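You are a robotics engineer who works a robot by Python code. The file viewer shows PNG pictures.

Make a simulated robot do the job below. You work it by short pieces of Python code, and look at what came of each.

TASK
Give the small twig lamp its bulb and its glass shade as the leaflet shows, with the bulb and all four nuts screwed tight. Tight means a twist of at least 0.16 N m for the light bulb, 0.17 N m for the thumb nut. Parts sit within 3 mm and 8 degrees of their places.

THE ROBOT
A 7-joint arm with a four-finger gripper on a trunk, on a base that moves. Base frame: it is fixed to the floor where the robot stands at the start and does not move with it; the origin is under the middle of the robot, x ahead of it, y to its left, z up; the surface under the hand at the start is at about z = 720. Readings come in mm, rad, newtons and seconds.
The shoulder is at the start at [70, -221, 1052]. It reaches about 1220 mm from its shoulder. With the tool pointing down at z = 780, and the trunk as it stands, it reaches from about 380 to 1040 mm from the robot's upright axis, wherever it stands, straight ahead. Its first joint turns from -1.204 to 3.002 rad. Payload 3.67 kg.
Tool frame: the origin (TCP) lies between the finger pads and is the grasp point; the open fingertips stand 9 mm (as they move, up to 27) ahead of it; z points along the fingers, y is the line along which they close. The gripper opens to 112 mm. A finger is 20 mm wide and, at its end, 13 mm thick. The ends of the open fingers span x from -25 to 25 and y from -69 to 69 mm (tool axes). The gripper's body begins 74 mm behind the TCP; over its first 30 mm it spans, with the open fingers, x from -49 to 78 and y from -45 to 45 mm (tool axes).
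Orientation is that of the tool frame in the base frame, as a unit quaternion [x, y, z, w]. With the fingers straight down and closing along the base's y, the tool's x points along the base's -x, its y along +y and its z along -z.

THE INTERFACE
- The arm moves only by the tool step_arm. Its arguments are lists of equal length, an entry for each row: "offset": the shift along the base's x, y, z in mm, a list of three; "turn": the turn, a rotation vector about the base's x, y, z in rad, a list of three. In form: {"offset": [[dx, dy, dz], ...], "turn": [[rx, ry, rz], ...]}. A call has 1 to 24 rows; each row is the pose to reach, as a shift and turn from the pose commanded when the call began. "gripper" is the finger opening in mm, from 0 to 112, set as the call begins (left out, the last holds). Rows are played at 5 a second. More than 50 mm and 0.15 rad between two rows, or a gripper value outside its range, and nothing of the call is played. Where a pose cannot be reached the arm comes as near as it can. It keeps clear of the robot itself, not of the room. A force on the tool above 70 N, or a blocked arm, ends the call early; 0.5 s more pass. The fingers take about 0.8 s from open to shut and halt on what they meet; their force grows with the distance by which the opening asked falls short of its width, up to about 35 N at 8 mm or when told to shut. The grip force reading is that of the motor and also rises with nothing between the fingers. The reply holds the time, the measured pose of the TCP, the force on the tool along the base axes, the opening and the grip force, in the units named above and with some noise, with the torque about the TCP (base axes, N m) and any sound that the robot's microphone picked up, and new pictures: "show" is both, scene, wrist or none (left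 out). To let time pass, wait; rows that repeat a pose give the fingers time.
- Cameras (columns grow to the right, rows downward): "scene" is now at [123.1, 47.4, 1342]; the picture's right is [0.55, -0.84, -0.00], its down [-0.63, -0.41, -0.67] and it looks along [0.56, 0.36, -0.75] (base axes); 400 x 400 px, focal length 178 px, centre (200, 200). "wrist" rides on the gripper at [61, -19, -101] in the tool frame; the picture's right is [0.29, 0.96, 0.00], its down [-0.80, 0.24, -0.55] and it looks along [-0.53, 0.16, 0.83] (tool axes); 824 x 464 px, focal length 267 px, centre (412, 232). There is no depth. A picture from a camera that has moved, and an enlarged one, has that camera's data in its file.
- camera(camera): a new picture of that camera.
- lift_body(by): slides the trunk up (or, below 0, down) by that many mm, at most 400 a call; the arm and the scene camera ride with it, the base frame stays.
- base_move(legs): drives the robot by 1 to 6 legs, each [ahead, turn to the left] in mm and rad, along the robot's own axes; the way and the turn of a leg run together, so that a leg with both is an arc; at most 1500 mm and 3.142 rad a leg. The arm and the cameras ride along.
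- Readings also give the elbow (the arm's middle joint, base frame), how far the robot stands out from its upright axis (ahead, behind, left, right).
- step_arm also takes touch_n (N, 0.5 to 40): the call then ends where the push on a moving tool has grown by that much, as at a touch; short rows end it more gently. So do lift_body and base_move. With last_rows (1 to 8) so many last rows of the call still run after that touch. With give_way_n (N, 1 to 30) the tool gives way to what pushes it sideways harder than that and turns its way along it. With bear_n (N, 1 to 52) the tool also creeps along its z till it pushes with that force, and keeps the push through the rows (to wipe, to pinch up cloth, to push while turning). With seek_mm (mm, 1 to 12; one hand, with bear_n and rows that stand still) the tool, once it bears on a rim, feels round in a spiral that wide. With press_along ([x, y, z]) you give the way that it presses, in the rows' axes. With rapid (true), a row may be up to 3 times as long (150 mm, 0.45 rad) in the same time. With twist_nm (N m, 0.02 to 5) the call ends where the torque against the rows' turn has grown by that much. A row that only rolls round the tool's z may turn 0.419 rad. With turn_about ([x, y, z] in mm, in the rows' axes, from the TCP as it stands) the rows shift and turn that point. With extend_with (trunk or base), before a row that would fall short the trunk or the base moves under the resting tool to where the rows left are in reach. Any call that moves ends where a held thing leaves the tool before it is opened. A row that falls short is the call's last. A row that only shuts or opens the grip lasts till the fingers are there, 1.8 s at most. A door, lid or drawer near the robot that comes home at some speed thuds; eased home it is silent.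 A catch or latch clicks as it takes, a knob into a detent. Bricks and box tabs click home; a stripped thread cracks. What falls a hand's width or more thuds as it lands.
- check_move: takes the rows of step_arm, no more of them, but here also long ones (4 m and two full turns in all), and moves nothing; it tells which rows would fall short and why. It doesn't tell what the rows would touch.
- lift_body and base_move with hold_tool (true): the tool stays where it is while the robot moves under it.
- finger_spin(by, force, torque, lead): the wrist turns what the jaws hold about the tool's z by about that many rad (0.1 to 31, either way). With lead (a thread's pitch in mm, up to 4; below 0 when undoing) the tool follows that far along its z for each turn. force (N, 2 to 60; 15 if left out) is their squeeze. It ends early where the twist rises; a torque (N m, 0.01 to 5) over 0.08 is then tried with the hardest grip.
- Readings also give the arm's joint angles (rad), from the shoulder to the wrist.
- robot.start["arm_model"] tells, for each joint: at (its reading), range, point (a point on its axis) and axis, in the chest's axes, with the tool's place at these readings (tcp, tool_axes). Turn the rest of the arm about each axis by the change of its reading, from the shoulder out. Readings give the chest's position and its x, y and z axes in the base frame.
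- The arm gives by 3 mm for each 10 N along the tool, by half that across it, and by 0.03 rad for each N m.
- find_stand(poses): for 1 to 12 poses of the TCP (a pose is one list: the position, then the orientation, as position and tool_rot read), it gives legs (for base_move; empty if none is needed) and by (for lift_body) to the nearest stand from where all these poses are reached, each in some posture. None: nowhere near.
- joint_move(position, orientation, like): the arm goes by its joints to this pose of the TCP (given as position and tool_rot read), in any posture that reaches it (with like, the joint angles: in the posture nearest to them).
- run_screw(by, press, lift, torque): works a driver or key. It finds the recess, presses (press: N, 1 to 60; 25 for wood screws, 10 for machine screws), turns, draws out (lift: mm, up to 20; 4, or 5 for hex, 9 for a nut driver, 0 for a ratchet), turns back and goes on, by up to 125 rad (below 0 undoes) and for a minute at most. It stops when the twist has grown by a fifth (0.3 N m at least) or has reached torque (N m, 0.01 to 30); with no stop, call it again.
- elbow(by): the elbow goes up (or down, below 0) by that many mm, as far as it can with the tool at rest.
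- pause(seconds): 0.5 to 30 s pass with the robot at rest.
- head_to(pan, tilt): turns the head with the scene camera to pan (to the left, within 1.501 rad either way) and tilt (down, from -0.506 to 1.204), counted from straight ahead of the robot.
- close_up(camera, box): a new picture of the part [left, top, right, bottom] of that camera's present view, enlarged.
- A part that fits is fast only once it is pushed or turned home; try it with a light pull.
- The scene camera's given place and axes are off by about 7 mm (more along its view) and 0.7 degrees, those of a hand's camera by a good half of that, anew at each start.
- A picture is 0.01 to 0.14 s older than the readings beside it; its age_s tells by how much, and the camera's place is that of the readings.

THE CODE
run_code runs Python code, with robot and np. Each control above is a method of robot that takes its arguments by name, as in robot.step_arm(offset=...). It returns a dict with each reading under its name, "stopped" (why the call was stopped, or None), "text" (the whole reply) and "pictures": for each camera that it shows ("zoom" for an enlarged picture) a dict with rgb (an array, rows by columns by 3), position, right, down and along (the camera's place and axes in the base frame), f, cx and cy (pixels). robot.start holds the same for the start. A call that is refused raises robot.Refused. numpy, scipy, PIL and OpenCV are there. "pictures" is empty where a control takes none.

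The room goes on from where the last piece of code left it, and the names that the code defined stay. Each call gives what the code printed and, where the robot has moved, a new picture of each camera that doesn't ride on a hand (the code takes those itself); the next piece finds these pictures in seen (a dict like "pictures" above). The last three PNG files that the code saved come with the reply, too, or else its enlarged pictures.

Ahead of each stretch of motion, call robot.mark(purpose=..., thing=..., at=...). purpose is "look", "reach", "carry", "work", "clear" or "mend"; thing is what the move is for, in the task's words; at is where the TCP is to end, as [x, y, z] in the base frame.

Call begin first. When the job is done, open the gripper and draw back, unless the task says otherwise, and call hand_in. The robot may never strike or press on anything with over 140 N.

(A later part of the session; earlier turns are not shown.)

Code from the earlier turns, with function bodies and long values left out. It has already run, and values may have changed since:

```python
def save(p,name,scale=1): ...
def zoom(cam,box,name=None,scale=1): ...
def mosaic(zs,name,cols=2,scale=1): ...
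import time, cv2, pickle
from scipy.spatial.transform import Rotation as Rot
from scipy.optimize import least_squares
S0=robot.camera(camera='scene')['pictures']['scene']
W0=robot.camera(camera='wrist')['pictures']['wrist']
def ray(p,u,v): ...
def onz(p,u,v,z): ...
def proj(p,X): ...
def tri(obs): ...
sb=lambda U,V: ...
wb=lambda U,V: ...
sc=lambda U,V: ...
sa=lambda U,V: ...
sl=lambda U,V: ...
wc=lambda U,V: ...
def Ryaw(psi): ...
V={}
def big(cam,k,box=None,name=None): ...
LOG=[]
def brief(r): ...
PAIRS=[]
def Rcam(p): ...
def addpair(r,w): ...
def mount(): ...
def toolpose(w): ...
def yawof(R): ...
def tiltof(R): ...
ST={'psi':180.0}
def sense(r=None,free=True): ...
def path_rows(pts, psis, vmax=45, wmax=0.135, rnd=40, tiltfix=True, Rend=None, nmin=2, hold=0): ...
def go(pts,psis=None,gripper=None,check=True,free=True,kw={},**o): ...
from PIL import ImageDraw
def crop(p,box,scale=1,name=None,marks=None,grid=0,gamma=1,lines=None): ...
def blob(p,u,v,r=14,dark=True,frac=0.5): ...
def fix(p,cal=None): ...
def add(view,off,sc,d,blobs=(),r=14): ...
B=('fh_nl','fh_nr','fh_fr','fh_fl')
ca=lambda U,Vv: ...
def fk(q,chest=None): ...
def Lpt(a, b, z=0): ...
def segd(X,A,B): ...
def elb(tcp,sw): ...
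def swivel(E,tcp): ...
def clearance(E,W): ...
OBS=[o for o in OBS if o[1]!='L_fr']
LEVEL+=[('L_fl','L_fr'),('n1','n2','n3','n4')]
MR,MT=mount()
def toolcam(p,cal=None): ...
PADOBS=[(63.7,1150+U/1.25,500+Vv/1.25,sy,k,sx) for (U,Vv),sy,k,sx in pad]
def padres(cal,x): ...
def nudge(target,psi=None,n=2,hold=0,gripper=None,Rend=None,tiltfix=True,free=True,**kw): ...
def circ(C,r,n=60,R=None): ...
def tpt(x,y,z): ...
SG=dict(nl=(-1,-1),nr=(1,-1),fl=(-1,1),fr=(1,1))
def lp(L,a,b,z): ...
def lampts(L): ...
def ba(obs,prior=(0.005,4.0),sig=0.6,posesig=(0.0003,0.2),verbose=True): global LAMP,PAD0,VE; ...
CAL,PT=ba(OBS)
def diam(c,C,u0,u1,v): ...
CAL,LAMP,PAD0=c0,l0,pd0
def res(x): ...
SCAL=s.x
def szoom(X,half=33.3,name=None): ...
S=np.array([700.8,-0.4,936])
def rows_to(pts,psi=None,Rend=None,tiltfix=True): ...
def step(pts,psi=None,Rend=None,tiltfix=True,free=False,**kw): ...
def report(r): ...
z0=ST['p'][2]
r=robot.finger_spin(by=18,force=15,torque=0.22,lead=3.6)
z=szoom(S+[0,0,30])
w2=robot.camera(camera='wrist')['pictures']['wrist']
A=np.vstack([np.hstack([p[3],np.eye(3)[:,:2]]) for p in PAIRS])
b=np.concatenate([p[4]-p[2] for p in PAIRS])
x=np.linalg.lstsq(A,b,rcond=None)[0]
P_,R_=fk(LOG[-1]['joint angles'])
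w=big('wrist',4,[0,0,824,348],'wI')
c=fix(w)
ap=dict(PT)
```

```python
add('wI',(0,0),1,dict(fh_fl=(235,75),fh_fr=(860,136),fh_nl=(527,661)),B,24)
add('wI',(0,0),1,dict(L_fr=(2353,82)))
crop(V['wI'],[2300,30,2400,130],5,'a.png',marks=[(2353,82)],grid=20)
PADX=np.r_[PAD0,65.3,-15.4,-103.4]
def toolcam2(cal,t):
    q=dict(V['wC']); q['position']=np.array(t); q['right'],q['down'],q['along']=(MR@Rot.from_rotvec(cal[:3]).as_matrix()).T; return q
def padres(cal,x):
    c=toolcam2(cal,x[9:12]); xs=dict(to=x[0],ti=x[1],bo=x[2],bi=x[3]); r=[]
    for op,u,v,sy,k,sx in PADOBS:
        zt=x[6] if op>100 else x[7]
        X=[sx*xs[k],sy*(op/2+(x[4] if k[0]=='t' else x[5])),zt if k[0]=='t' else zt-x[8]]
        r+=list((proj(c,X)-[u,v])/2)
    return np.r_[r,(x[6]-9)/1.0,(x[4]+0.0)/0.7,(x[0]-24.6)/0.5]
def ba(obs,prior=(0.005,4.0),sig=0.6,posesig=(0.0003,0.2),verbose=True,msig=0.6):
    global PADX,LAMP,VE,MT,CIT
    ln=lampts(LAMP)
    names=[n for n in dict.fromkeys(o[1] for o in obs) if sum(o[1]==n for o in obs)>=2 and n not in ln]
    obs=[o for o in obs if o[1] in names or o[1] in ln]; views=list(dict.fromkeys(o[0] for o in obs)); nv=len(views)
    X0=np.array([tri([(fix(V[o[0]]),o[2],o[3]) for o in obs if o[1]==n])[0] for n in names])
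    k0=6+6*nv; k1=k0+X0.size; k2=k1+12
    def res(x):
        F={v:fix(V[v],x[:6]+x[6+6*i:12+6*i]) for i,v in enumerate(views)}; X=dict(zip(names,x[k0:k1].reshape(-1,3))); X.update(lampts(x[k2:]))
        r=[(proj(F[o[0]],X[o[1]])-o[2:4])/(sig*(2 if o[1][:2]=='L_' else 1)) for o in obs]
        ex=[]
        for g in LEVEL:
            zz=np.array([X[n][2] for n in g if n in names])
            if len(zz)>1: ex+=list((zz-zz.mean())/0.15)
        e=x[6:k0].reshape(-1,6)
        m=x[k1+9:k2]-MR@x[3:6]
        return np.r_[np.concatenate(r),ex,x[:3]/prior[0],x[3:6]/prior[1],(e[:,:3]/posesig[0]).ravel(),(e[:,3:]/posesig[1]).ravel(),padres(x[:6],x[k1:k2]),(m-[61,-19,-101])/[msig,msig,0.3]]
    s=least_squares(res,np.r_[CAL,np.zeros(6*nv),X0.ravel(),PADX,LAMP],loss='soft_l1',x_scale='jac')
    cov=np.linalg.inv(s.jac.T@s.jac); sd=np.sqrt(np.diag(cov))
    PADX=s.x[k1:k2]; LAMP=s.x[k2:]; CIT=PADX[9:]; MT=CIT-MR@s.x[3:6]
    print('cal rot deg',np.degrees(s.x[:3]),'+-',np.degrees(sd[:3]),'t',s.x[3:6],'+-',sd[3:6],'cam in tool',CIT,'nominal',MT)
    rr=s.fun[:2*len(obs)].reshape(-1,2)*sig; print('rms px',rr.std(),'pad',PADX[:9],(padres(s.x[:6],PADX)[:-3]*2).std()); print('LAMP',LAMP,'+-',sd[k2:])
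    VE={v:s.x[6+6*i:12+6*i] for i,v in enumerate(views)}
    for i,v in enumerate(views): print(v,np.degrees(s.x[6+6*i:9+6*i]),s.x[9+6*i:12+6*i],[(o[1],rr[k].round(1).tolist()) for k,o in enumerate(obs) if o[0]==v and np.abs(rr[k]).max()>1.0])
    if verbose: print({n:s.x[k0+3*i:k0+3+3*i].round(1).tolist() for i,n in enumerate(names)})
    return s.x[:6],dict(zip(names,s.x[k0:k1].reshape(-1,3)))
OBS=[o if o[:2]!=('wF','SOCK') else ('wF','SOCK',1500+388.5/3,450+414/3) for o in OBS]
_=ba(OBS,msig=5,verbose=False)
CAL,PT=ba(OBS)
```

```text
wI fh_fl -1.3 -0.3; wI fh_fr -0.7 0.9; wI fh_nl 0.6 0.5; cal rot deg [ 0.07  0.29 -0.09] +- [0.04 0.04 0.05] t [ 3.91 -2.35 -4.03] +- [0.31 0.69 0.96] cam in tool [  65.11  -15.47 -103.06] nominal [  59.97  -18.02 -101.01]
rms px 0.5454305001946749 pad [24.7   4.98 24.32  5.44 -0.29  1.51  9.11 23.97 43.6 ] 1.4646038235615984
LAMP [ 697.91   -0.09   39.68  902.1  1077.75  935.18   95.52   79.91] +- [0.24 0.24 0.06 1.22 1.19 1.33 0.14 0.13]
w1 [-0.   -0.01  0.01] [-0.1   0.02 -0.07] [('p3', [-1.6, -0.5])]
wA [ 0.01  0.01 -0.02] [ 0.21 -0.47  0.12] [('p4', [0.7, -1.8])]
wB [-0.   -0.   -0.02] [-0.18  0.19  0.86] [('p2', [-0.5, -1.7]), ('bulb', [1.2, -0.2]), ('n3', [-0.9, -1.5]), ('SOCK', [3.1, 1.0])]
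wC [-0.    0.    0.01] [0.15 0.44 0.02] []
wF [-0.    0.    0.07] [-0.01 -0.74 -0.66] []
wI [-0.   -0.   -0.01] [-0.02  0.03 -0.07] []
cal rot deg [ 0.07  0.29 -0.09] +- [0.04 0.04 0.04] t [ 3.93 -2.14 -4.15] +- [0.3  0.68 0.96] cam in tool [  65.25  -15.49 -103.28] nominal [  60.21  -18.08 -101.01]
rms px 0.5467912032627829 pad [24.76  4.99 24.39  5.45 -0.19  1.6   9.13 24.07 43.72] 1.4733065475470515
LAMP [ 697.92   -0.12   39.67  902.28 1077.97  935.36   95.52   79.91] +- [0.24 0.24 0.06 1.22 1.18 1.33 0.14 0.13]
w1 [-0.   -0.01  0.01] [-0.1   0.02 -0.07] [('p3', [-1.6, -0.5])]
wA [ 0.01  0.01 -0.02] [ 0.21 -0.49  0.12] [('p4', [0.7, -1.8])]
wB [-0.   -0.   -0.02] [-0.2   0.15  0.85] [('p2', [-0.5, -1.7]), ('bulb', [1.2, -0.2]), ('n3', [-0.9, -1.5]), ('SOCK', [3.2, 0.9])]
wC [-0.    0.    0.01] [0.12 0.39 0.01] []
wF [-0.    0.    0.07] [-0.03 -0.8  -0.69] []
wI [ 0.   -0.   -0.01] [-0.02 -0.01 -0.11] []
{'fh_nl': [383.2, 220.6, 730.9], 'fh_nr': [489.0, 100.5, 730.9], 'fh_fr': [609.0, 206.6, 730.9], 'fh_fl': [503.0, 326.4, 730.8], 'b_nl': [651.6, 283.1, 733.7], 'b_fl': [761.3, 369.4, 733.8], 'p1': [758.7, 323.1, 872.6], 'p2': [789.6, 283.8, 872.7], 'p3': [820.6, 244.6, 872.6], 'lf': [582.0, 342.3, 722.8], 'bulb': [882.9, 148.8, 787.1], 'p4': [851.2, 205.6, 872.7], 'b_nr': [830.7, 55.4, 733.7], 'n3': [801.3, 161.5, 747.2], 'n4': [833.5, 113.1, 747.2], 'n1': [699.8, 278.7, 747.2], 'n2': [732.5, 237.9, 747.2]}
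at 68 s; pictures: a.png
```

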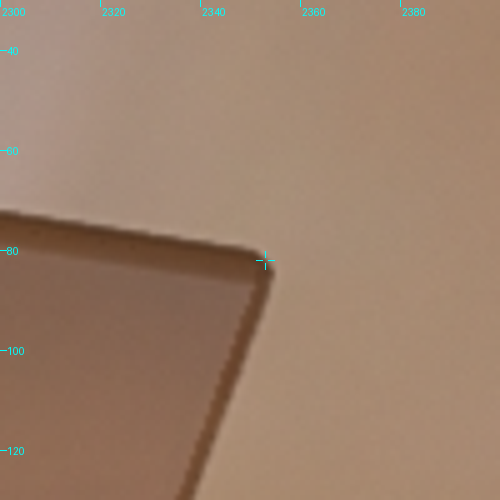

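```python
def edgepts(p,A,B,n=20,search=5,trim=0.1,chan=None):
    A=np.array(A,float);B=np.array(B,float); d=(B-A)/np.linalg.norm(B-A); nrm=np.array([-d[1],d[0]])
    img=p.get('_f')
    if img is None: img=p['_f']=cv2.GaussianBlur(p['rgb'].astype(np.float32),(0,0),0.8)
    out=[];st=[]
    s=np.arange(-search,search+0.01,0.25)
    for t in np.linspace(trim,1-trim,n):
        C=A+t*(B-A); prof=0
        for k in (-1.5,0,1.5):
            Q=C+k*d+s[:,None]*nrm-0.5
            prof=prof+cv2.remap(img,Q[:,0].astype(np.float32)[None],Q[:,1].astype(np.float32)[None],cv2.INTER_CUBIC)[0]
        g=np.linalg.norm(prof[4:]-prof[:-4],axis=1); i=int(g.argmax())
        lo,hi=max(0,i-4),min(len(g),i+5); ww=np.maximum(g[lo:hi]-0.6*g[i],0)
        out.append(C+nrm*((s[2:-2][lo:hi]*ww).sum()/max(ww.sum(),1e-9))); st.append(g[i]/3)
    return np.array(out),np.array(st)
# straightness of a long rod edge and of the lamp frame
for view,A,B in (('wI',(2200,228),(3290,236)),('wI',(1210,156),(2270,300)),('wC',(538,0),(511,570)),('wB',(1110,177),(1636,468))):
    E,st=edgepts(V[view],A,B,15,7); d=np.array(B,float)-A; d/=np.linalg.norm(d); t=(E-A)@d; e=(E-A)@[-d[1],d[0]]
    print(view,(e-np.polyval(np.polyfit(t,e,1),t)).round(1))
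c0,l0,pd0,m0=CAL.copy(),LAMP.copy(),PADX.copy(),MT.copy()
for fs in (1.004,1.008,1.012):
    for k in ('w1','wA','wB','wC','wF','wI'): V[k]['f']*=fs
    print('f scale',fs); _=ba(OBS,verbose=False,msig=3)
    for k in ('w1','wA','wB','wC','wF','wI'): V[k]['f']/=fs
CAL,PT=ba(OBS,verbose=False)
```

```text
wI [-0.   0.4  0.5  0.8  1.  -8.8  1.4  1.5  1.8  2.   2.4 -3.4  2.6  3.  -5.1]
wI [ 1.7  1.8  2.5 -4.2 -4.1  1.  -4.4  1.9  1.5  0.6  1.1  1.   1.3  1.  -2.6]
wC [ 0.3 -0.   0.   0.   0.  -0.  -0.2 -0.2 -0.3 -0.2  0.4  0.1  0.3 -0.  -0. ]
wB [ 0.7  0.7  1.   1.2  1.3 -8.3  1.7  1.8  1.9  2.1 -7.1  2.8 -6.5  3.2  3.7]
f scale 1.004
cal rot deg [ 0.07  0.24 -0.11] +- [0.04 0.04 0.05] t [ 4.04 -2.52 -4.5 ] +- [0.3  0.69 0.96] cam in tool [  65.3   -15.39 -103.36] nominal [  59.75  -17.94 -101.01]
rms px 0.5200930360067811 pad [24.67  4.97 24.31  5.44 -0.36  1.5   9.09 23.94 43.56] 1.4712124834353713
LAMP [ 697.76   -0.03   39.72  902.14 1077.77  935.4    95.46   80.03] +- [0.24 0.24 0.06 1.22 1.19 1.33 0.15 0.13]
w1 [-0.01 -0.04  0.  ] [-0.23  0.05 -0.11] [('p3', [-1.4, -0.3])]
wA [ 0.02  0.01 -0.02] [ 0.24 -0.46  0.03] [('p4', [0.7, -1.6])]
wB [-0.   -0.   -0.04] [-0.02  0.18  0.48] [('p2', [-0.8, -1.7]), ('bulb', [1.2, -0.3]), ('n3', [-0.8, -1.6]), ('SOCK', [2.5, 0.8])]
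wC [-0.    0.    0.01] [0.   0.36 0.08] []
wF [-0.    0.01  0.06] [ 0.05 -0.69 -0.94] []
wI [-0. -0. -0.] [-0.03  0.01 -0.  ] []
f scale 1.008
cal rot deg [ 0.09  0.21 -0.13] +- [0.04 0.04 0.05] t [ 4.12 -2.69 -4.95] +- [0.3  0.69 0.97] cam in tool [  65.46  -15.35 -103.64] nominal [  59.51  -17.86 -101.01]
rms px 0.5467812616078147 pad [24.64  4.97 24.28  5.43 -0.44  1.48  9.07 23.9  43.52] 1.5108799468815113
LAMP [ 697.71    0.02   39.77  902.13 1077.7   935.51   95.37   80.12] +- [0.24 0.26 0.06 1.24 1.19 1.35 0.16 0.13]
w1 [-0.01 -0.08  0.  ] [-0.36  0.08 -0.13] [('p3', [-1.2, -0.1])]
wA [ 0.02  0.01 -0.02] [ 0.18 -0.42 -0.03] [('p4', [0.7, -1.3]), ('n4', [-0.6, 1.1])]
wB [ 0.    0.   -0.06] [0.1  0.16 0.27] [('b_nr', [-0.5, 1.0]), ('p1', [-1.1, -0.1]), ('p2', [-1.1, -1.8]), ('bulb', [1.3, -0.3]), ('n3', [-0.7, -1.7]), ('T_fr', [0.1, 1.6]), ('SOCK', [1.9, 0.8])]
wC [-0.   -0.    0.01] [-0.13  0.26  0.15] [('p4', [-1.1, 0.4])]
wF [-0.    0.02  0.04] [ 0.12 -0.6  -1.08] []
wI [-0.   -0.01  0.  ] [-0.03 -0.    0.05] []
f scale 1.012
cal rot deg [ 0.1   0.16 -0.15] +- [0.04 0.05 0.05] t [ 4.23 -2.87 -5.41] +- [0.31 0.7  0.97] cam in tool [  65.63  -15.28 -103.91] nominal [  59.26  -17.78 -101.01]
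rms px 0.6175689875670356 pad [24.61  4.96 24.25  5.42 -0.51  1.46  9.06 23.87 43.47] 1.5707482563525266
LAMP [ 697.69    0.08   39.82  902.12 1077.56  935.56   95.27   80.22] +- [0.25 0.29 0.07 1.29 1.2  1.39 0.18 0.16]
w1 [-0.01 -0.12 -0.  ] [-0.5   0.15 -0.13] []
wA [ 0.02  0.01 -0.02] [ 0.11 -0.35 -0.08] [('p3', [1.0, 0.4]), ('p4', [0.7, -1.1]), ('n4', [-0.8, 1.3])]
wB [ 0.    0.   -0.07] [0.23 0.14 0.15] [('b_nr', [-0.5, 1.2]), ('p1', [-1.5, -0.1]), ('p2', [-1.5, -1.7]), ('bulb', [1.3, -0.2]), ('n3', [-0.6, -1.7]), ('T_nl', [-0.1, 1.1]), ('T_fr', [-0.1, 2.7]), ('SOCK', [1.3, 0.9])]
wC [-0. -0.  0.] [-0.32  0.18  0.27] [('p4', [-1.3, 0.4])]
wF [0.   0.03 0.03] [ 0.19 -0.52 -1.15] [('L_fl', [1.2, -1.0]), ('p4', [1.6, 0.1])]
wI [-0.   -0.01  0.01] [-0.03 -0.02  0.1 ] []
cal rot deg [ 0.07  0.29 -0.09] +- [0.04 0.04 0.04] t [ 3.93 -2.14 -4.15] +- [0.3  0.68 0.96] cam in tool [  65.25  -15.49 -103.28] nominal [  60.21  -18.08 -101.01]
rms px 0.5467910905552292 pad [24.76  4.99 24.39  5.45 -0.19  1.6   9.13 24.07 43.72] 1.4733070039597211
LAMP [ 697.92   -0.12   39.67  902.28 1077.97  935.36   95.52   79.91] +- [0.24 0.24 0.06 1.22 1.18 1.33 0.14 0.13]
w1 [-0.   -0.01  0.01] [-0.1   0.02 -0.07] [('p3', [-1.6, -0.5])]
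wA [ 0.01  0.01 -0.02] [ 0.21 -0.49  0.12] [('p4', [0.7, -1.8])]
wB [-0.   -0.   -0.02] [-0.2   0.15  0.85] [('p2', [-0.5, -1.7]), ('bulb', [1.2, -0.2]), ('n3', [-0.9, -1.5]), ('SOCK', [3.2, 0.9])]
wC [-0.    0.    0.01] [0.12 0.39 0.01] []
wF [-0.    0.    0.07] [-0.03 -0.8  -0.69] []
wI [ 0.   -0.   -0.01] [-0.02 -0.01 -0.11] []
at 68 s; pictures: none, as the robot has not moved
```

```python
def fv(name): return fix(V[name],CAL+VE.get(name,np.zeros(6)))
print('leaflet top right',tri([(fix(W0),430,320),(fix(V['wA_']),578,232)]))
s0=fix(S0,SCAL); print(tri([(s0,95+372*115/400,110+85*115/400),(fix(W0),430,320)]), tri([(s0,95+13*115/400,110+98*115/400),(fix(W0),732,248)]))
# generic edge fit
def efit(model,x0,views,search=(6,3,2),prior=None,n=12,minst=6,verbose=True,fs=0.6):
    # model(x,viewname) -> dict name -> (A,B) 3D segments ; views: name -> camera
    x=np.array(x0,float)
    for sr in search:
        ob=[]
        for vn,c in views.items():
            H,W=c['rgb'].shape[:2]
            for k,(A,B) in model(x,vn).items():
                a,b=proj(c,A),proj(c,B); L=np.linalg.norm(b-a)
                if L<5: continue
                E,st=edgepts(c,a,b,int(np.clip(L/5,3,n)),sr,trim=min(0.3,max(0.08,4/L)))
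                ok=(st>minst)&(E[:,0]>4)&(E[:,0]<W-4)&(E[:,1]>4)&(E[:,1]<H-4)
                if ok.sum(): ob.append((vn,k,E[ok]))
        def res(x,split=False):
            Ms={vn:model(x,vn) for vn in views}; r=[]
            for vn,k,E in ob:
                A,B=Ms[vn][k]; a,b=proj(views[vn],A),proj(views[vn],B); d=(b-a)/np.linalg.norm(b-a)
                r.append((E-a)@[-d[1],d[0]])
            if split: return r
            return np.r_[np.concatenate(r),prior(x) if prior else []]
        s=least_squares(res,x,loss='cauchy',f_scale=fs,x_scale='jac'); x=s.x
    if verbose: print('  edges',[(vn,k,len(E),round(float(np.median(r)),1)) for (vn,k,E),r in zip(ob,res(x,True)) if abs(np.median(r))>0.7],'mad %.2f'%np.median(np.abs(np.concatenate(res(x,True)))),'n',len(ob))
    return x
def overlay(c,segs,box,scale,name=None,**k):
    return crop(c,box,scale,name,lines=[[proj(c,A),proj(c,B)] for A,B in segs],**k)
# post top outline in its own frame: grooves toward +u and +v
def post_top(h,bh,gw,gd):
    o=[(-h,-h),(h,-h),(h,-gw),(h-gd,-gw),(h-gd,gw),(h,gw),(h,h),(gw,h),(gw,h-gd),(-gw,h-gd),(-gw,h),(-h,h)]
    b=[(-bh,-bh),(bh,-bh),(bh,bh),(-bh,bh)]
    return [(o[i],o[(i+1)%12]) for i in range(12)]+[(b[i],b[(i+1)%4]) for i in range(4)]
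def R2(a): a=np.radians(a); return np.array([[np.cos(a),-np.sin(a)],[np.sin(a),np.cos(a)]])
def topsegs(p,yaw,dims): return {i:(np.r_[p[:2]+R2(yaw)@a,p[2]],np.r_[p[:2]+R2(yaw)@b,p[2]]) for i,(a,b) in enumerate(post_top(*dims))}
PY=dict(p1=-52.,p2=128.,p3=38.,p4=-52.)
c=fv('wC')
def m(x,vn):
    d={}
    for j,k in enumerate(('p3','p4')):
        for i,sg in topsegs(np.r_[x[3*j:3*j+2],872.6],x[3*j+2],x[6:10]).items(): d[k,i]=sg
    return d
x=efit(m,np.r_[PT['p3'][:2],38,PT['p4'][:2],-52,12,4.5,2.5,5],{'wC':c},search=(9,5,3)); print(x); DIM=x[6:10]
overlay(c,m(x,0).values(),[1750,0,2250,500],2,'a.png')
POST={}
for k in ('p1','p2','p3','p4'):
    vs={n:fv(n) for n in (('wB','wF') if k!='p3' else ('wB','wC'))}
    if k=='p4': vs['wC']=c
    x=efit(lambda x,vn:topsegs(x[:3],x[3],DIM),np.r_[PT[k],PY[k]],vs,search=(5,3,2),verbose=False); print(k,x); POST[k]=x
b=fv('wB'); overlay(b,[s for k in POST for s in topsegs(POST[k][:3],POST[k][3],DIM).values()],[1880,280,2320,800],2,'b.png')
```

```text
leaflet top right (array([699.37, 433.96, 984.64]), [1.39, 1.39])
(array([724.86, 440.68, 965.86]), [3.64, 3.64]) (array([446.61, 758.53, 988.39]), [0.3, 0.3])
  edges [('wC', ('p3', 11), 8, 1.1), ('wC', ('p4', 0), 12, -2.0), ('wC', ('p4', 9), 5, 1.7)] mad 0.06 n 31
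[820.77 244.65  38.32 851.66 205.66 -51.66  11.92   4.36   2.5    4.95]
p1 [758.88 323.23 872.3  -51.73]
p2 [789.81 284.11 872.22 128.36]
p3 [820.78 244.68 872.53  38.33]
p4 [851.76 205.75 872.07 -51.67]
at 68 s; pictures: a.png, b.png
```

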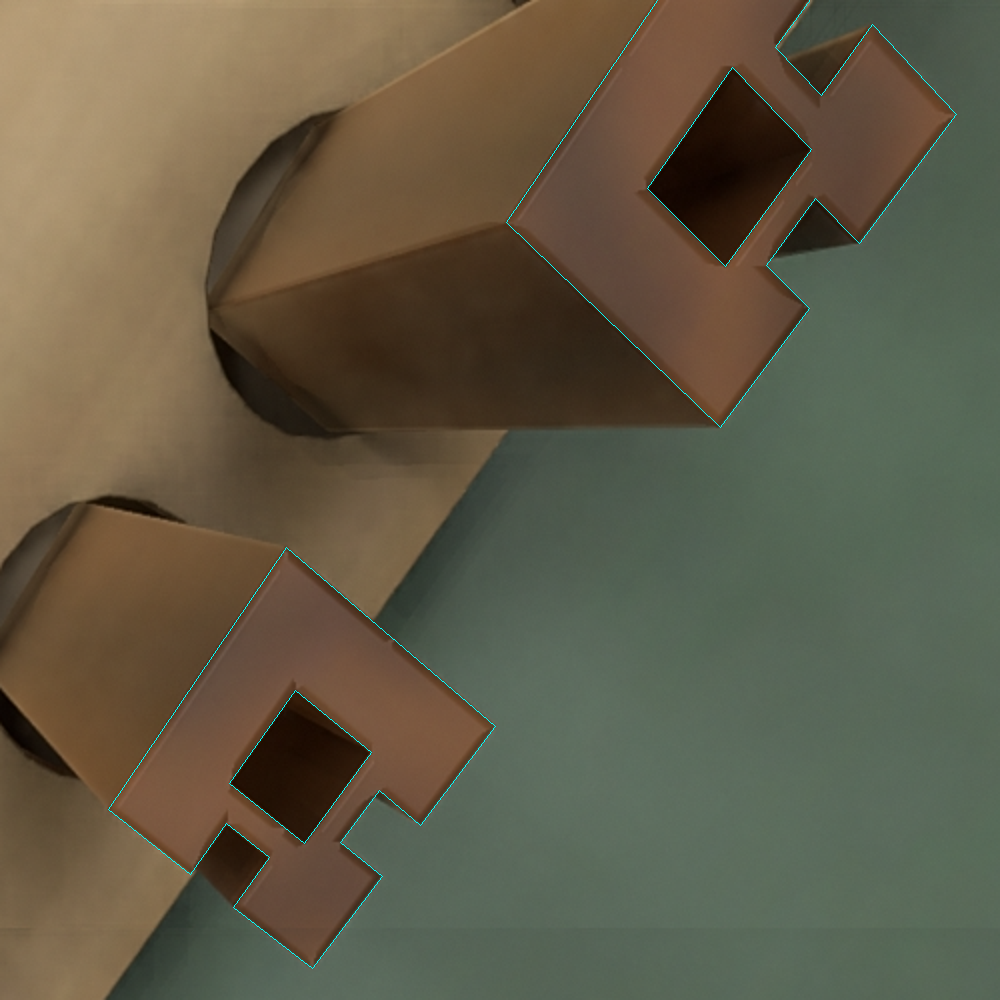

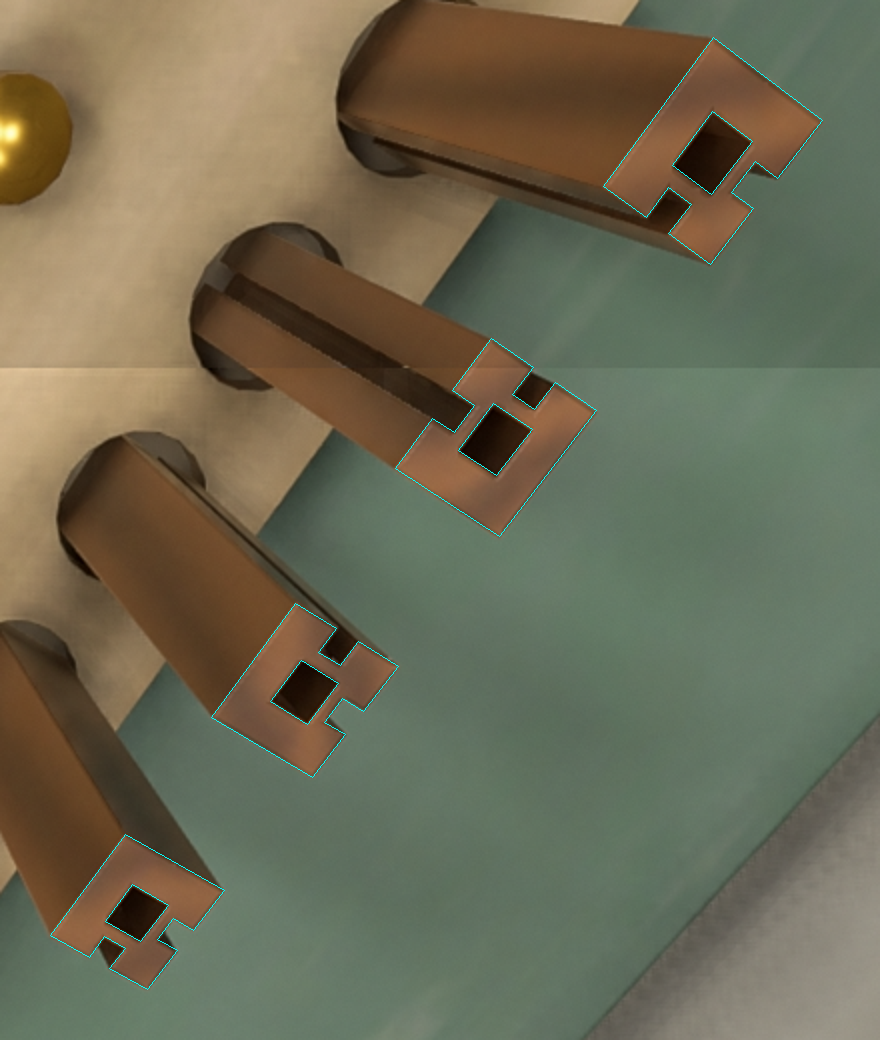

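```python
def Rz(a): return Rot.from_euler('z',a,degrees=True).as_matrix()
def bx(c,R,h): return (np.array(c,float),np.array(R,float),np.array(h,float))
def hit(o,P,box,grow=0.0):
    c,R,h=box; h=h+grow; o2=R.T@(o-c); D=(P-o)@R
    with np.errstate(divide='ignore',invalid='ignore'):
        t1=(-h-o2)/D; t2=(h-o2)/D
    tn=np.nanmax(np.minimum(t1,t2),1); tf=np.nanmin(np.maximum(t1,t2),1)
    L=np.linalg.norm(P-o,axis=1)
    return (tn<tf)&(tf>0)&(tn<1-(1.5+2*max(grow,0))/L)
EDG=[(ax,s1,s2) for ax in range(3) for s1 in(-1,1) for s2 in(-1,1)]
def bedge(box,e):
    c,R,h=box; ax,s1,s2=e; i,j=(ax+1)%3,(ax+2)%3
    m=c+R[:,i]*h[i]*s1+R[:,j]*h[j]*s2
    return m-R[:,ax]*h[ax],m+R[:,ax]*h[ax],R[:,i]*s1,R[:,j]*s2
def grip_boxes(p,R,op):
    out=[bx(p+R@[0,0,-115],R,[36,48,50])]
    zt=27-18*max(0,(abs(op/2-18)/38))**2
    for sy in(-1,1):
        for sx in(-1,1):
            out.append(bx(p+R@[15*sx,sy*(op/2+7),zt-22],R,[11,7.5,23]))
            out.append(bx(p+R@[15*sx,sy*(op/2+14),zt-47],R,[12,10,10]))
            a=np.array([15*sx,sy*(op/2+11),zt-47]); b=np.array([15*sx,sy*28,-68]); d=a-b; L=np.linalg.norm(d); d/=L
            out.append(bx(p+R@((a+b)/2),R@np.stack([[1,0,0],np.cross(d,[1,0,0]),d],1),[12,11,L/2+8]))
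    return out
def bfit(model,x0,views,occ=None,search=(8,4,2),prior=None,use=None,crease=False,minst=7,verbose=True,fs=0.5,gap=7,show=None):
    # model(x,vn)-> dict name->box.  use(name,edge)->bool picks the edges that are measured
    x=np.array(x0,float)
    for sr in search:
        ob=[]
        for vn,c in views.items():
            H,W=c['rgb'].shape[:2]; o=c['position']; Bx=model(x,vn); ex=(occ(vn) if occ else [])
            img=c.get('_f')
            if img is None: img=c['_f']=cv2.GaussianBlur(c['rgb'].astype(np.float32),(0,0),0.8)
            for k,box in Bx.items():
                for e in EDG:
                    if use and not use(k,e): continue
                    A,B,n1,n2=bedge(box,e); v1,v2=n1@(o-A)>0,n2@(o-A)>0
                    if not(v1 or v2) or (v1 and v2 and not (crease(k,e) if callable(crease) else crease)): continue
                    if min((A-o)@c['along'],(B-o)@c['along'])<15: continue
                    a,b=proj(c,A),proj(c,B); L=np.linalg.norm(b-a); n=int(min(40,L/gap))
                    if n<2: continue
                    L3=np.linalg.norm(B-A); tr=min(0.3,1.2/L3)
                    P=A+np.linspace(tr,1-tr,n)[:,None]*(B-A); Q=proj(c,P)
                    ok=(Q[:,0]>sr+4)&(Q[:,0]<W-sr-4)&(Q[:,1]>sr+4)&(Q[:,1]<H-sr-4)
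                    for k2,b2 in Bx.items():
                        if k2!=k: ok&=~hit(o,P,b2,0.3)
                    for b2 in ex: ok&=~hit(o,P,b2,1.0)
                    if not ok.any(): continue
                    d=(b-a)/L; nr=np.array([-d[1],d[0]]); s=np.arange(-sr-0.5,sr+0.51,0.25); Q=Q[ok]; prof=0
                    for kk in(-2,0,2):
                        G=Q[:,None,:]+kk*d+s[None,:,None]*nr-0.5
                        prof=prof+cv2.remap(img,G[...,0].astype(np.float32),G[...,1].astype(np.float32),cv2.INTER_CUBIC)
                    g=np.linalg.norm(prof[:,4:]-prof[:,:-4],axis=2)/3; sc=s[2:-2]; E=[]
                    for q,gg in zip(Q,g):
                        i=int(gg.argmax())
                        if gg[i]<minst or i==0 or i==len(gg)-1: continue
                        lo,hi=max(0,i-4),min(len(gg),i+5); ww=np.maximum(gg[lo:hi]-0.6*gg[i],0)
                        E.append(q+nr*(sc[lo:hi]*ww).sum()/ww.sum())
                    if len(E)>=2: ob.append((vn,k,e,np.array(E)))
        def res(x,split=False):
            Ms={vn:model(x,vn) for vn in views}; r=[]
            for vn,k,e,E in ob:
                A,B,_,_=bedge(Ms[vn][k],e); a,b=proj(views[vn],np.array([A,B])); d=(b-a)/np.linalg.norm(b-a)
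                r.append((E-a)@[-d[1],d[0]])
            if split: return r
            return np.r_[np.concatenate(r),prior(x) if prior else []]
        s_=least_squares(res,x,loss='cauchy',f_scale=max(fs,sr/4),x_scale='jac',max_nfev=40); x=s_.x
    rs=res(x,True)
    if verbose: print('  off edges',[(vn,k,e,len(E),round(float(np.median(r)),1)) for (vn,k,e,E),r in zip(ob,rs) if abs(np.median(r))>0.9 and len(E)>4][:8],'mad %.2f'%np.median(np.abs(np.concatenate(rs))),'edges',len(ob),'pts',sum(len(r) for r in rs))
    global LASTOB; LASTOB=(ob,rs)
    return x
def showfit(c,vn,box,scale,name=None,**k):
    im=crop(c,box,scale,**k); d=ImageDraw.Draw(im)
    for (v,kk,e,E),r in zip(*LASTOB):
        if v!=vn: continue
        for q,rr in zip(E,r):
            X,Y=(q[0]-round(box[0]))*scale,(q[1]-round(box[1]))*scale
            d.ellipse([X-1.5,Y-1.5,X+1.5,Y+1.5],fill=(0,255,0) if abs(rr)<0.8 else (255,0,0))
    if name: im.save(name)
    return im
LD=dict(half=95.7,bar=28,th=14,rs=80,rh=4,zsq=150,ztip=175.7,sr=3)
def lamp_boxes(cx,cy,yaw,zf,cam=None,D=None,tilt=(0,0)):
    D=D or LD; R=Rot.from_rotvec([tilt[0],tilt[1],0]).as_matrix()@Rz(yaw-90); C=np.array([cx,cy,zf]); out={}
    hb=D['bar']/2; m=D['half']-hb
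    for k,s in (('barN',-1),('barF',1)): out[k]=bx(C+R@[0,s*m,-D['th']/2],R,[D['half'],hb,D['th']/2])
    for k,s in (('barL',-1),('barR',1)): out[k]=bx(C+R@[s*m,0,-D['th']/2],R,[hb,D['half'],D['th']/2])
    for k,(a,b) in SG.items():
        out['rod'+k]=bx(C+R@[a*D['rs'],b*D['rs'],D['zsq']/2],R,[D['rh'],D['rh'],D['zsq']/2])
        P=C+R@[a*D['rs'],b*D['rs'],(D['zsq']+D['ztip']-2)/2]
        if cam is not None:
            d=P-cam['position']; out['stud'+k]=bx(P,Rz(np.degrees(np.arctan2(d[1],d[0]))),[0.01,D['sr'],(D['ztip']-2-D['zsq'])/2])
    return out
def lamp_use(k,e):
    if k.startswith(('rod','stud')): return e[0]==2
    if k in('barN','barF'): return e[0]==0
    if k in('barL','barR'): return e[0]==1
    return False
OPN=dict(wB=111.8,wC=63.7,wF=46.4,wI=67)
def occ0(vn):
    p,R=toolpose(V[vn]); o=grip_boxes(p,R,OPN[vn])+[bx([698,0,930],Rz(40),[20,20,45])]
    if vn in('wF','wI'): o.append(bx(p+R@[0,0,15],R,[24,24,26]))
    return o
vs={n:fix(V[n]) for n in OPN}
names=list(OPN)
def m(x,vn):
    i=names.index(vn); D=dict(LD,half=x[0],bar=x[1],th=x[2],rs=x[3],rh=x[4],sr=x[5])
    return lamp_boxes(*x[6+4*i:10+4*i],cam=vs[vn],D=D)
x=bfit(m,np.r_[95.7,28,14,80,4,3,np.tile([697.9,-0.1,39.67,902.3],4)],vs,occ=occ0,use=lamp_use,search=(10,6,3,2),prior=lambda x:np.r_[(x[9::4]-902.3)/1.0*3])
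print(x[:6],'\n',x[6:].reshape(-1,4))
showfit(vs['wB'],'wB',[400,50,1750,1300],0.8,'a.png'); showfit(vs['wF'],'wF',[650,0,2750,1392],0.6,'b.png')
```

```text
off edges [('wB', 'rodnl', (2, 1, 1), 39, 1.1), ('wB', 'rodfl', (2, -1, 1), 18, 1.5), ('wC', 'rodfr', (2, -1, -1), 9, -1.7), ('wC', 'rodfr', (2, 1, 1), 19, 1.3), ('wF', 'barL', (1, -1, 1), 25, -1.3)] mad 0.20 edges 43 pts 865
[95.86 27.79 14.6  79.91  3.83  2.92] 
 [[697.4    0.23  39.6  903.1 ]
 [697.69  -0.23  39.66 902.29]
 [698.91  -0.58  39.72 902.16]
 [697.77  -0.34  39.63 902.38]]
at 68 s; pictures: a.png, b.png
```

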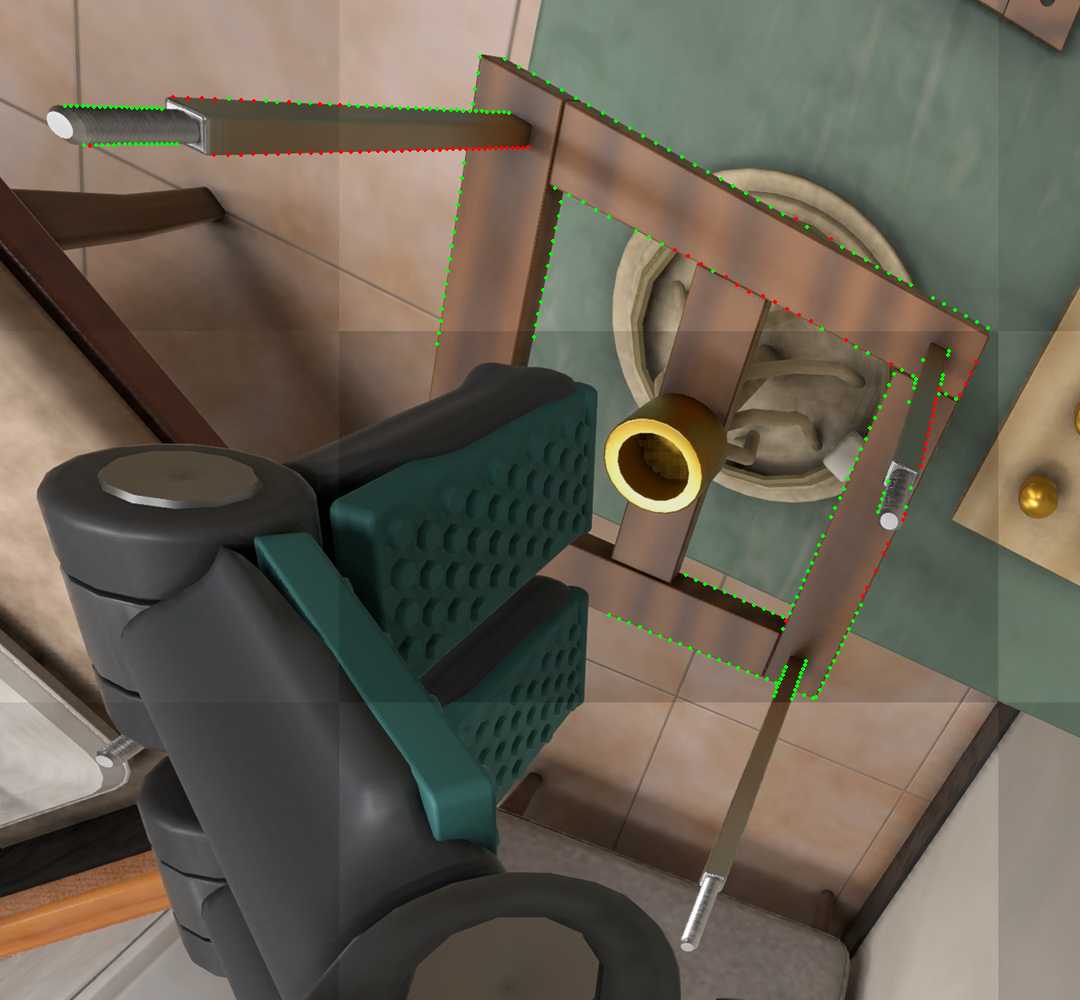

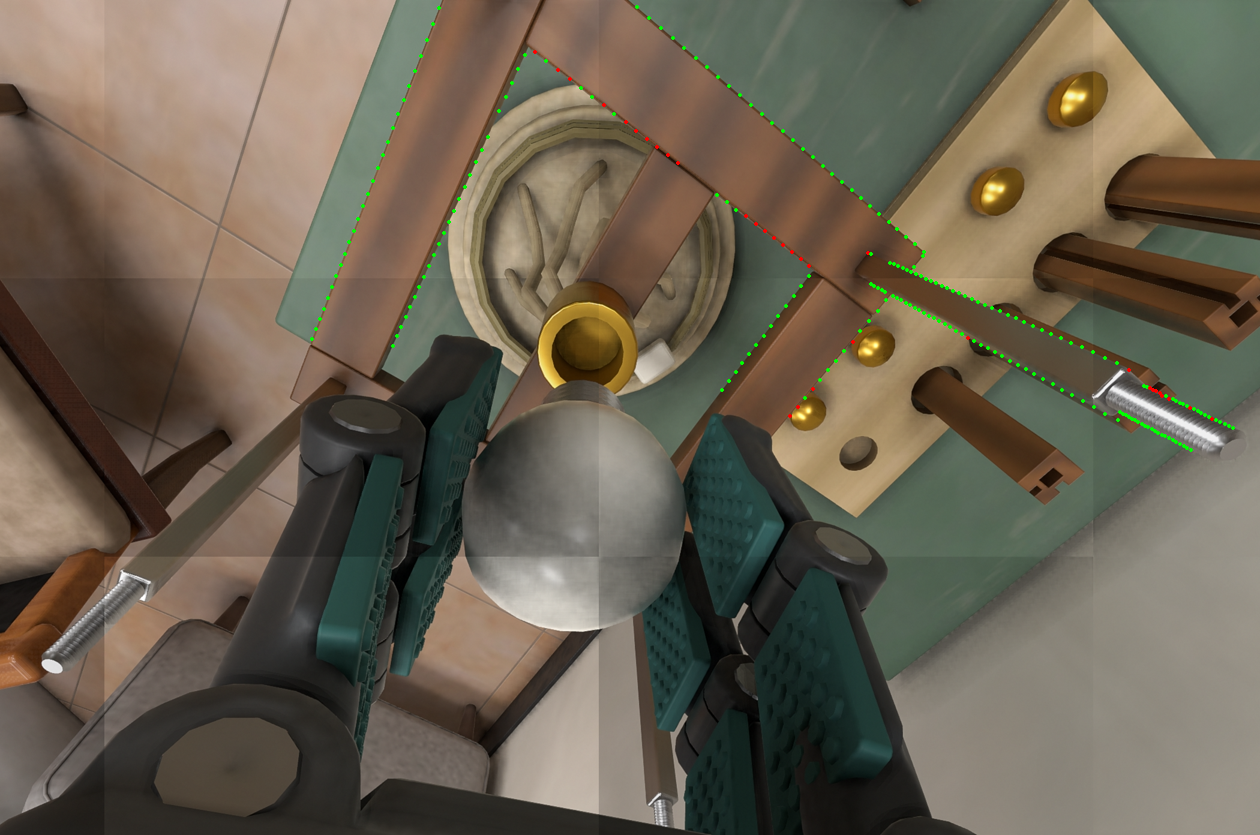

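```python
LD.update(half=95.86,bar=27.8,th=14.6,rs=79.95,rh=3.83,sr=2.92)
_gb=grip_boxes
def grip_boxes(p,R,op):
    o=_gb(p,R,op); o[0]=bx(p+R@[0,0,-120],R,[33,46,45]); return o
LP=np.array([697.85,-0.25,39.66,902.3])
def rodxy(k,L=None):
    L=LP if L is None else L; a,b=SG[k]; return lp(L,a*LD['rs'],b*LD['rs'],0)[:2]
sense()
robot.mark(purpose='clear',thing='bulb',at=[ST['p'][0],ST['p'][1],1125])
P1=POST['p1']
robot.mark(purpose='reach',thing='post',at=[P1[0],P1[1],862])
go([[ST['p'][0],ST['p'][1],1135],[720,150,1135],[P1[0],P1[1],1080],[P1[0],P1[1],862]],[ST['psi']+5,85,128.3,128.3],rnd=[50,40,110])
print('swivel',swivel(np.array(ST['r']['elbow']),ST['p']))
w=big('wrist',4,[309,116,515,348],'wJ'); c=fix(w)
overlay(c,topsegs(P1[:3],P1[3],DIM).values(),[0,0,824,928],1,'a.png')
z=szoom([698,0,960]); crop(z,[100,100,300,300],4,'b.png')
```

```text
t 72.3 | p [757.88 323.67 863.45] psi 128.38 tilt [0.24 0.08] | rd [760.5, 323.9, 863.2] F [0.7, 0.8, 0.6] T [-0.02, 0.02, 0.01] open 67.0 gf 0.0
    q [ 1.91  0.5   0.63  1.6   1.94  0.83 -0.77] elbow [ 689.  -32. 1399.] 
swivel 44.81301241089956
at 72 s; pictures: scene, a.png, b.png
```

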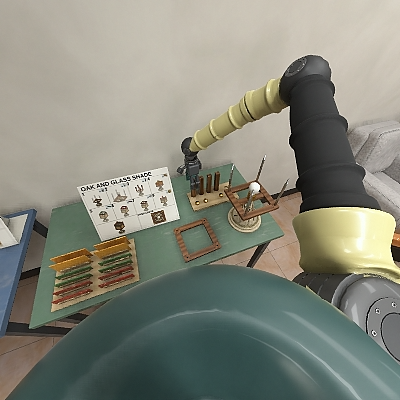

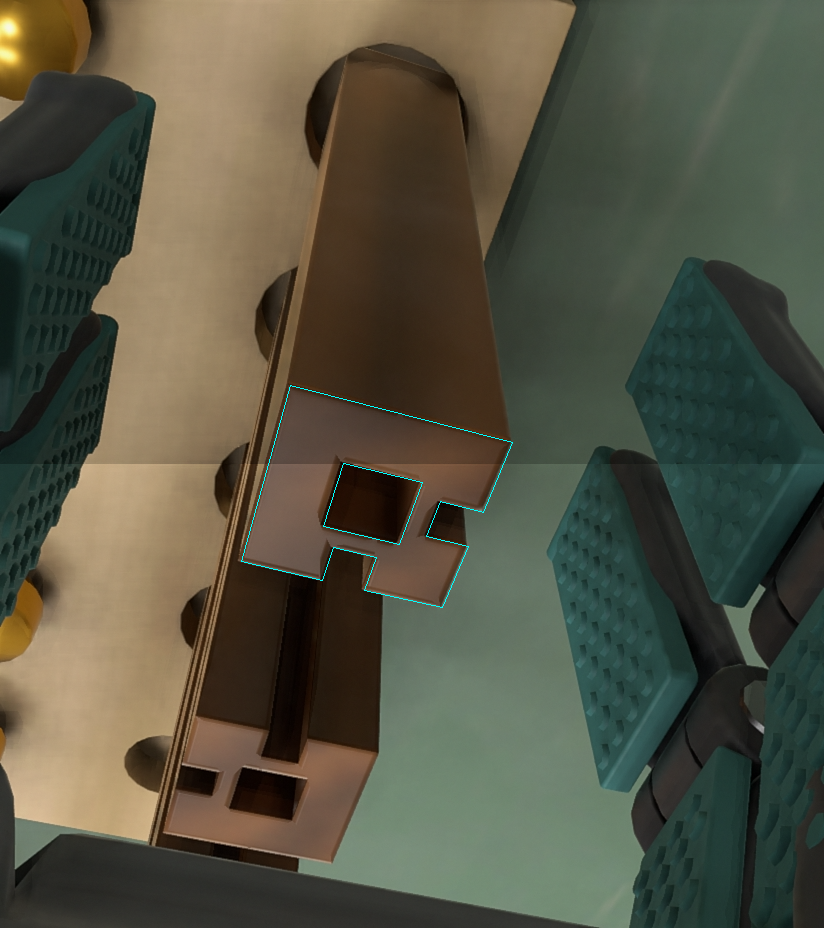

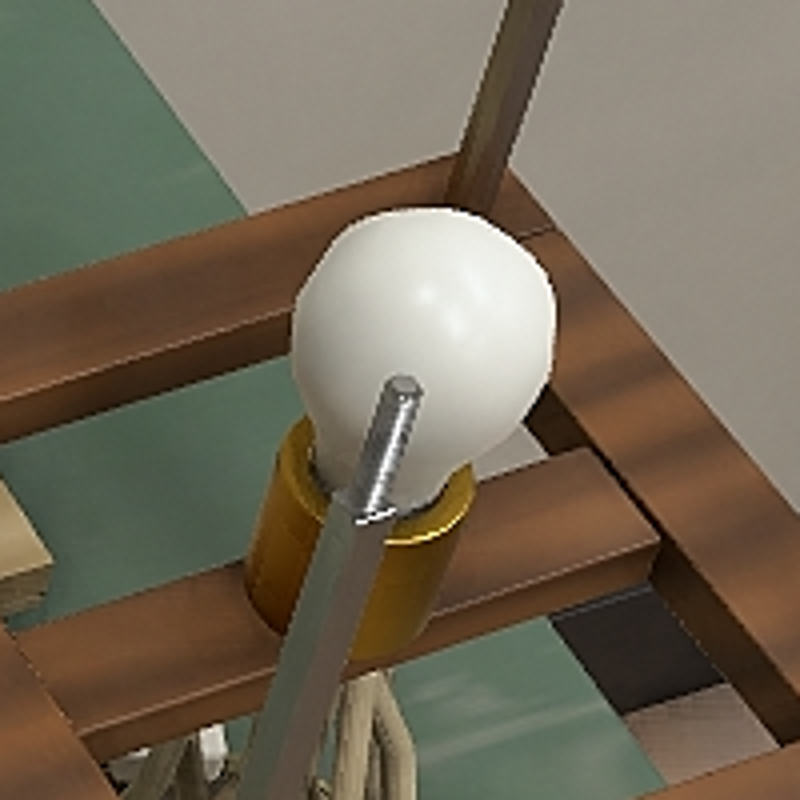

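```python
nudge([P1[0],P1[1],862.5],128.3,n=1,hold=3,gripper=16)
def carry_post(k,psi):
    p=ST['p']; t=rodxy(k); zt=1078+148-10+12
    robot.mark(purpose='carry',thing='post',at=[t[0],t[1],1041])
    d=t-p[:2]; d/=np.linalg.norm(d)
    mid=p[:2]+d*25
    return go([[p[0],p[1],p[2]+150],[mid[0],mid[1],zt+18],[t[0],t[1],zt+18],[t[0],t[1],zt]],[ST['psi'],ST['psi']+0.2*(psi-ST['psi']),psi,psi],rnd=[30,90,18])
print(rodxy('nl'))
carry_post('nl',129.66)
w=big('wrist',4,[206,0,618,348],'wK'); save(ST['w'],'a.png'); crop(w,[500,300,1200,1200],1,'b.png',grid=100)
```

```text
t 73.4 | p [760.79 324.4  861.93] psi 128.29 tilt [-0.35 -0.08] | rd [762.0, 323.9, 862.7] F [0.2, -0.1, -0.7] T [0.0, 0.0, 0.01] open 23.8 gf 34.1
    q [ 1.9   0.51  0.64  1.59  1.95  0.84 -0.78] elbow [ 690.  -37. 1398.] ['mean force: [0.15, -0.14, -0.2]']
[585.27  10.27]
t 77.4 | p [ 582.37    8.22 1228.1 ] psi 129.82 tilt [-0.1  -0.01] | rd [584.5, 9.1, 1229.5] F [0.0, -0.4, -1.2] T [-0.01, -0.01, 0.03] open 23.8 gf 34.6
    q [ 2.82  1.3   0.66  2.35  1.98  1.61 -0.68] elbow [ 562. -470. 1415.]
at 77 s; pictures: scene, a.png, b.png
```

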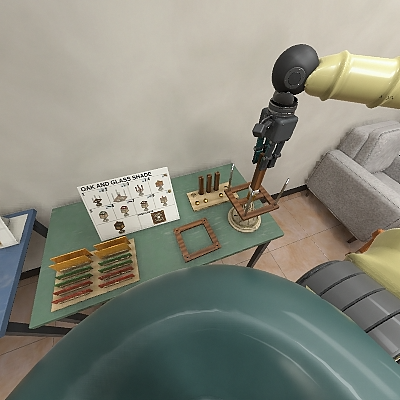

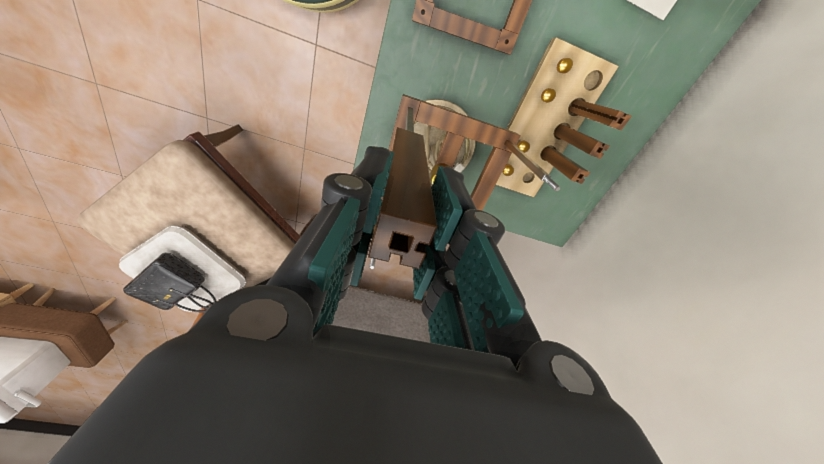

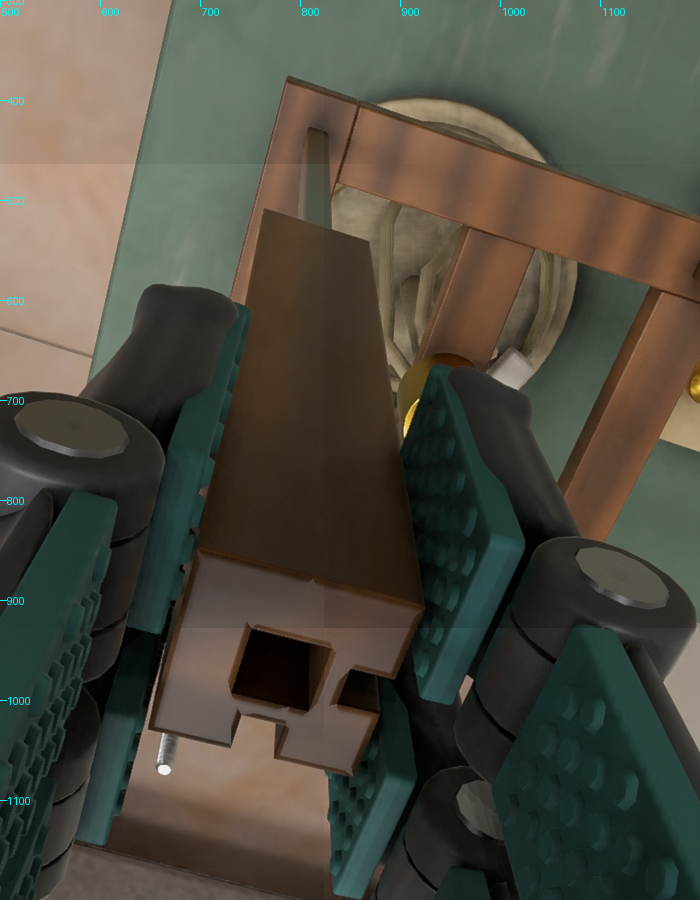

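```python
c=fix(V['wJ'])
for zz in (720,722,724,726,728): 
    A=onz(c,347,58,zz);Bq=onz(c,447,88,zz); print(zz,R2(-128.3)@((A+Bq)[:2]/2-P1[:2]),np.linalg.norm(A-Bq))
def post_segs(x,k0,L,cam):
    # x: top centre (3) and small tilt (2), yaw ; k0: unused
    R=Rot.from_rotvec([x[3],x[4],0]).as_matrix()@Rz(x[5]); T=np.array(x[:3]); h=DIM[0]; d={}
    for i,(a,b) in enumerate(post_top(*DIM)): d['t',i]=(T+R@[a[0],a[1],0],T+R@[b[0],b[1],0])
    return d,R,T
def held_post(w,yaw_rel,L,show=None):
    # yaw_rel: azimuth of the post's own u axis less the tool's yaw
    c=fix(w); p,Rt=toolpose(w); psi=yawof(Rt); h=DIM[0]
    def m(x,vn):
        d,R,T=post_segs(x,0,L,c); Rf=R@Rz(-yaw_rel)
        out={k:s for k,s in d.items()}
        for s in(-1,1): out['v',s]=(T+Rf@[h,s*h,-50],T+Rf@[h,s*h,-L])
        out['b',0]=(T+Rf@[h,-h,-L],T+Rf@[h,h,-L])
        return out
    x0=np.r_[p+Rt@[0,0,-10],Rot.from_matrix(Rt@Ryaw(psi).T).as_rotvec()[:2],psi+yaw_rel]
    x0[:3]=p+Rt@[GOFF[0],GOFF[1],GOFF[2]]
    x=efit(m,x0,{'w':c},search=(14,8,4,2),n=16,fs=1.0,minst=4)
    d,R,T=post_segs(x,0,L,c); Bm=T+R@[0,0,-L]
    print('post top in tool',Rt.T@(T-p),'bottom in tool',Rt.T@(Bm-p),'yaw rel %.2f'%(((x[5]-psi-yaw_rel)+180)%360-180))
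    if show: overlay(c,m(x,0).values(),show,1.5,'a.png')
    return T,Bm,R
GOFF=Ryaw(128.3).T@(np.r_[P1[:3]]-[760.79,324.4,861.93]); GOFF[1]=0; print(GOFF)
T,Bm,Rp=held_post(V['wK'],180,150,[600,400,1000,1100])
def lamp_local(w,op,extra=[],parts=None,x0=None,show=None,zs=0.5,**k):
    c=fix(w); p,Rt=toolpose(w)
    def m(x,vn):
        d=lamp_boxes(*x,cam=c)
        if parts: d.update(parts(x))
        return d
    occ=grip_boxes(p,Rt,op)+[bx([LP[0],LP[1],950],Rz(40),[22,22,52])]+extra
    x=bfit(m,LP if x0 is None else x0,{'w':c},occ=lambda vn:occ,use=k.pop('use',lamp_use),search=k.pop('search',(7,4,2)),prior=lambda x:[(x[3]-LP[3])/zs*2,(x[2]-LP[2])/0.1],**k)
    if show: showfit(c,'w',show[0],show[1],'b.png')
    print('lamp',x,'shift',x-LP); return x
L_=lamp_local(V['wK'],23.8,[bx((T+Bm)/2,Rp,[12,12,75])],show=([600,300,1500,1150],1.2))
print('bottom',Bm,'rod',rodxy('nl',L_),'err',Bm[:2]-rodxy('nl',L_))
```

```text
720 [8.61 0.36] 23.166019850502966
722 [9.08 0.49] 22.97811731117016
724 [9.55 0.63] 22.79021477183732
726 [10.01  0.76] 22.60231223250439
728 [10.48  0.89] 22.414409693171585
[  0.26   0.   -10.37]
  edges [('w', ('t', 4), 7, 1.3), ('w', ('t', 11), 16, -1.5)] mad 0.26 n 19
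post top in tool [  0.19  -0.08 -11.12] bottom in tool [ -0.04   0.07 138.88] yaw rel -0.22
  off edges [('w', 'barN', (0, -1, -1), 9, -1.2), ('w', 'barN', (0, 1, 1), 7, -1.0), ('w', 'studfl', (2, -1, -1), 7, -1.2)] mad 0.35 edges 12 pts 193
lamp [697.16  -0.95  39.64 902.27] shift [-0.69 -0.7  -0.02 -0.03]
bottom [ 582.21    8.21 1089.22] rod [584.59   9.62] err [-2.38 -1.4 ]
at 77 s; pictures: a.png, b.png
```

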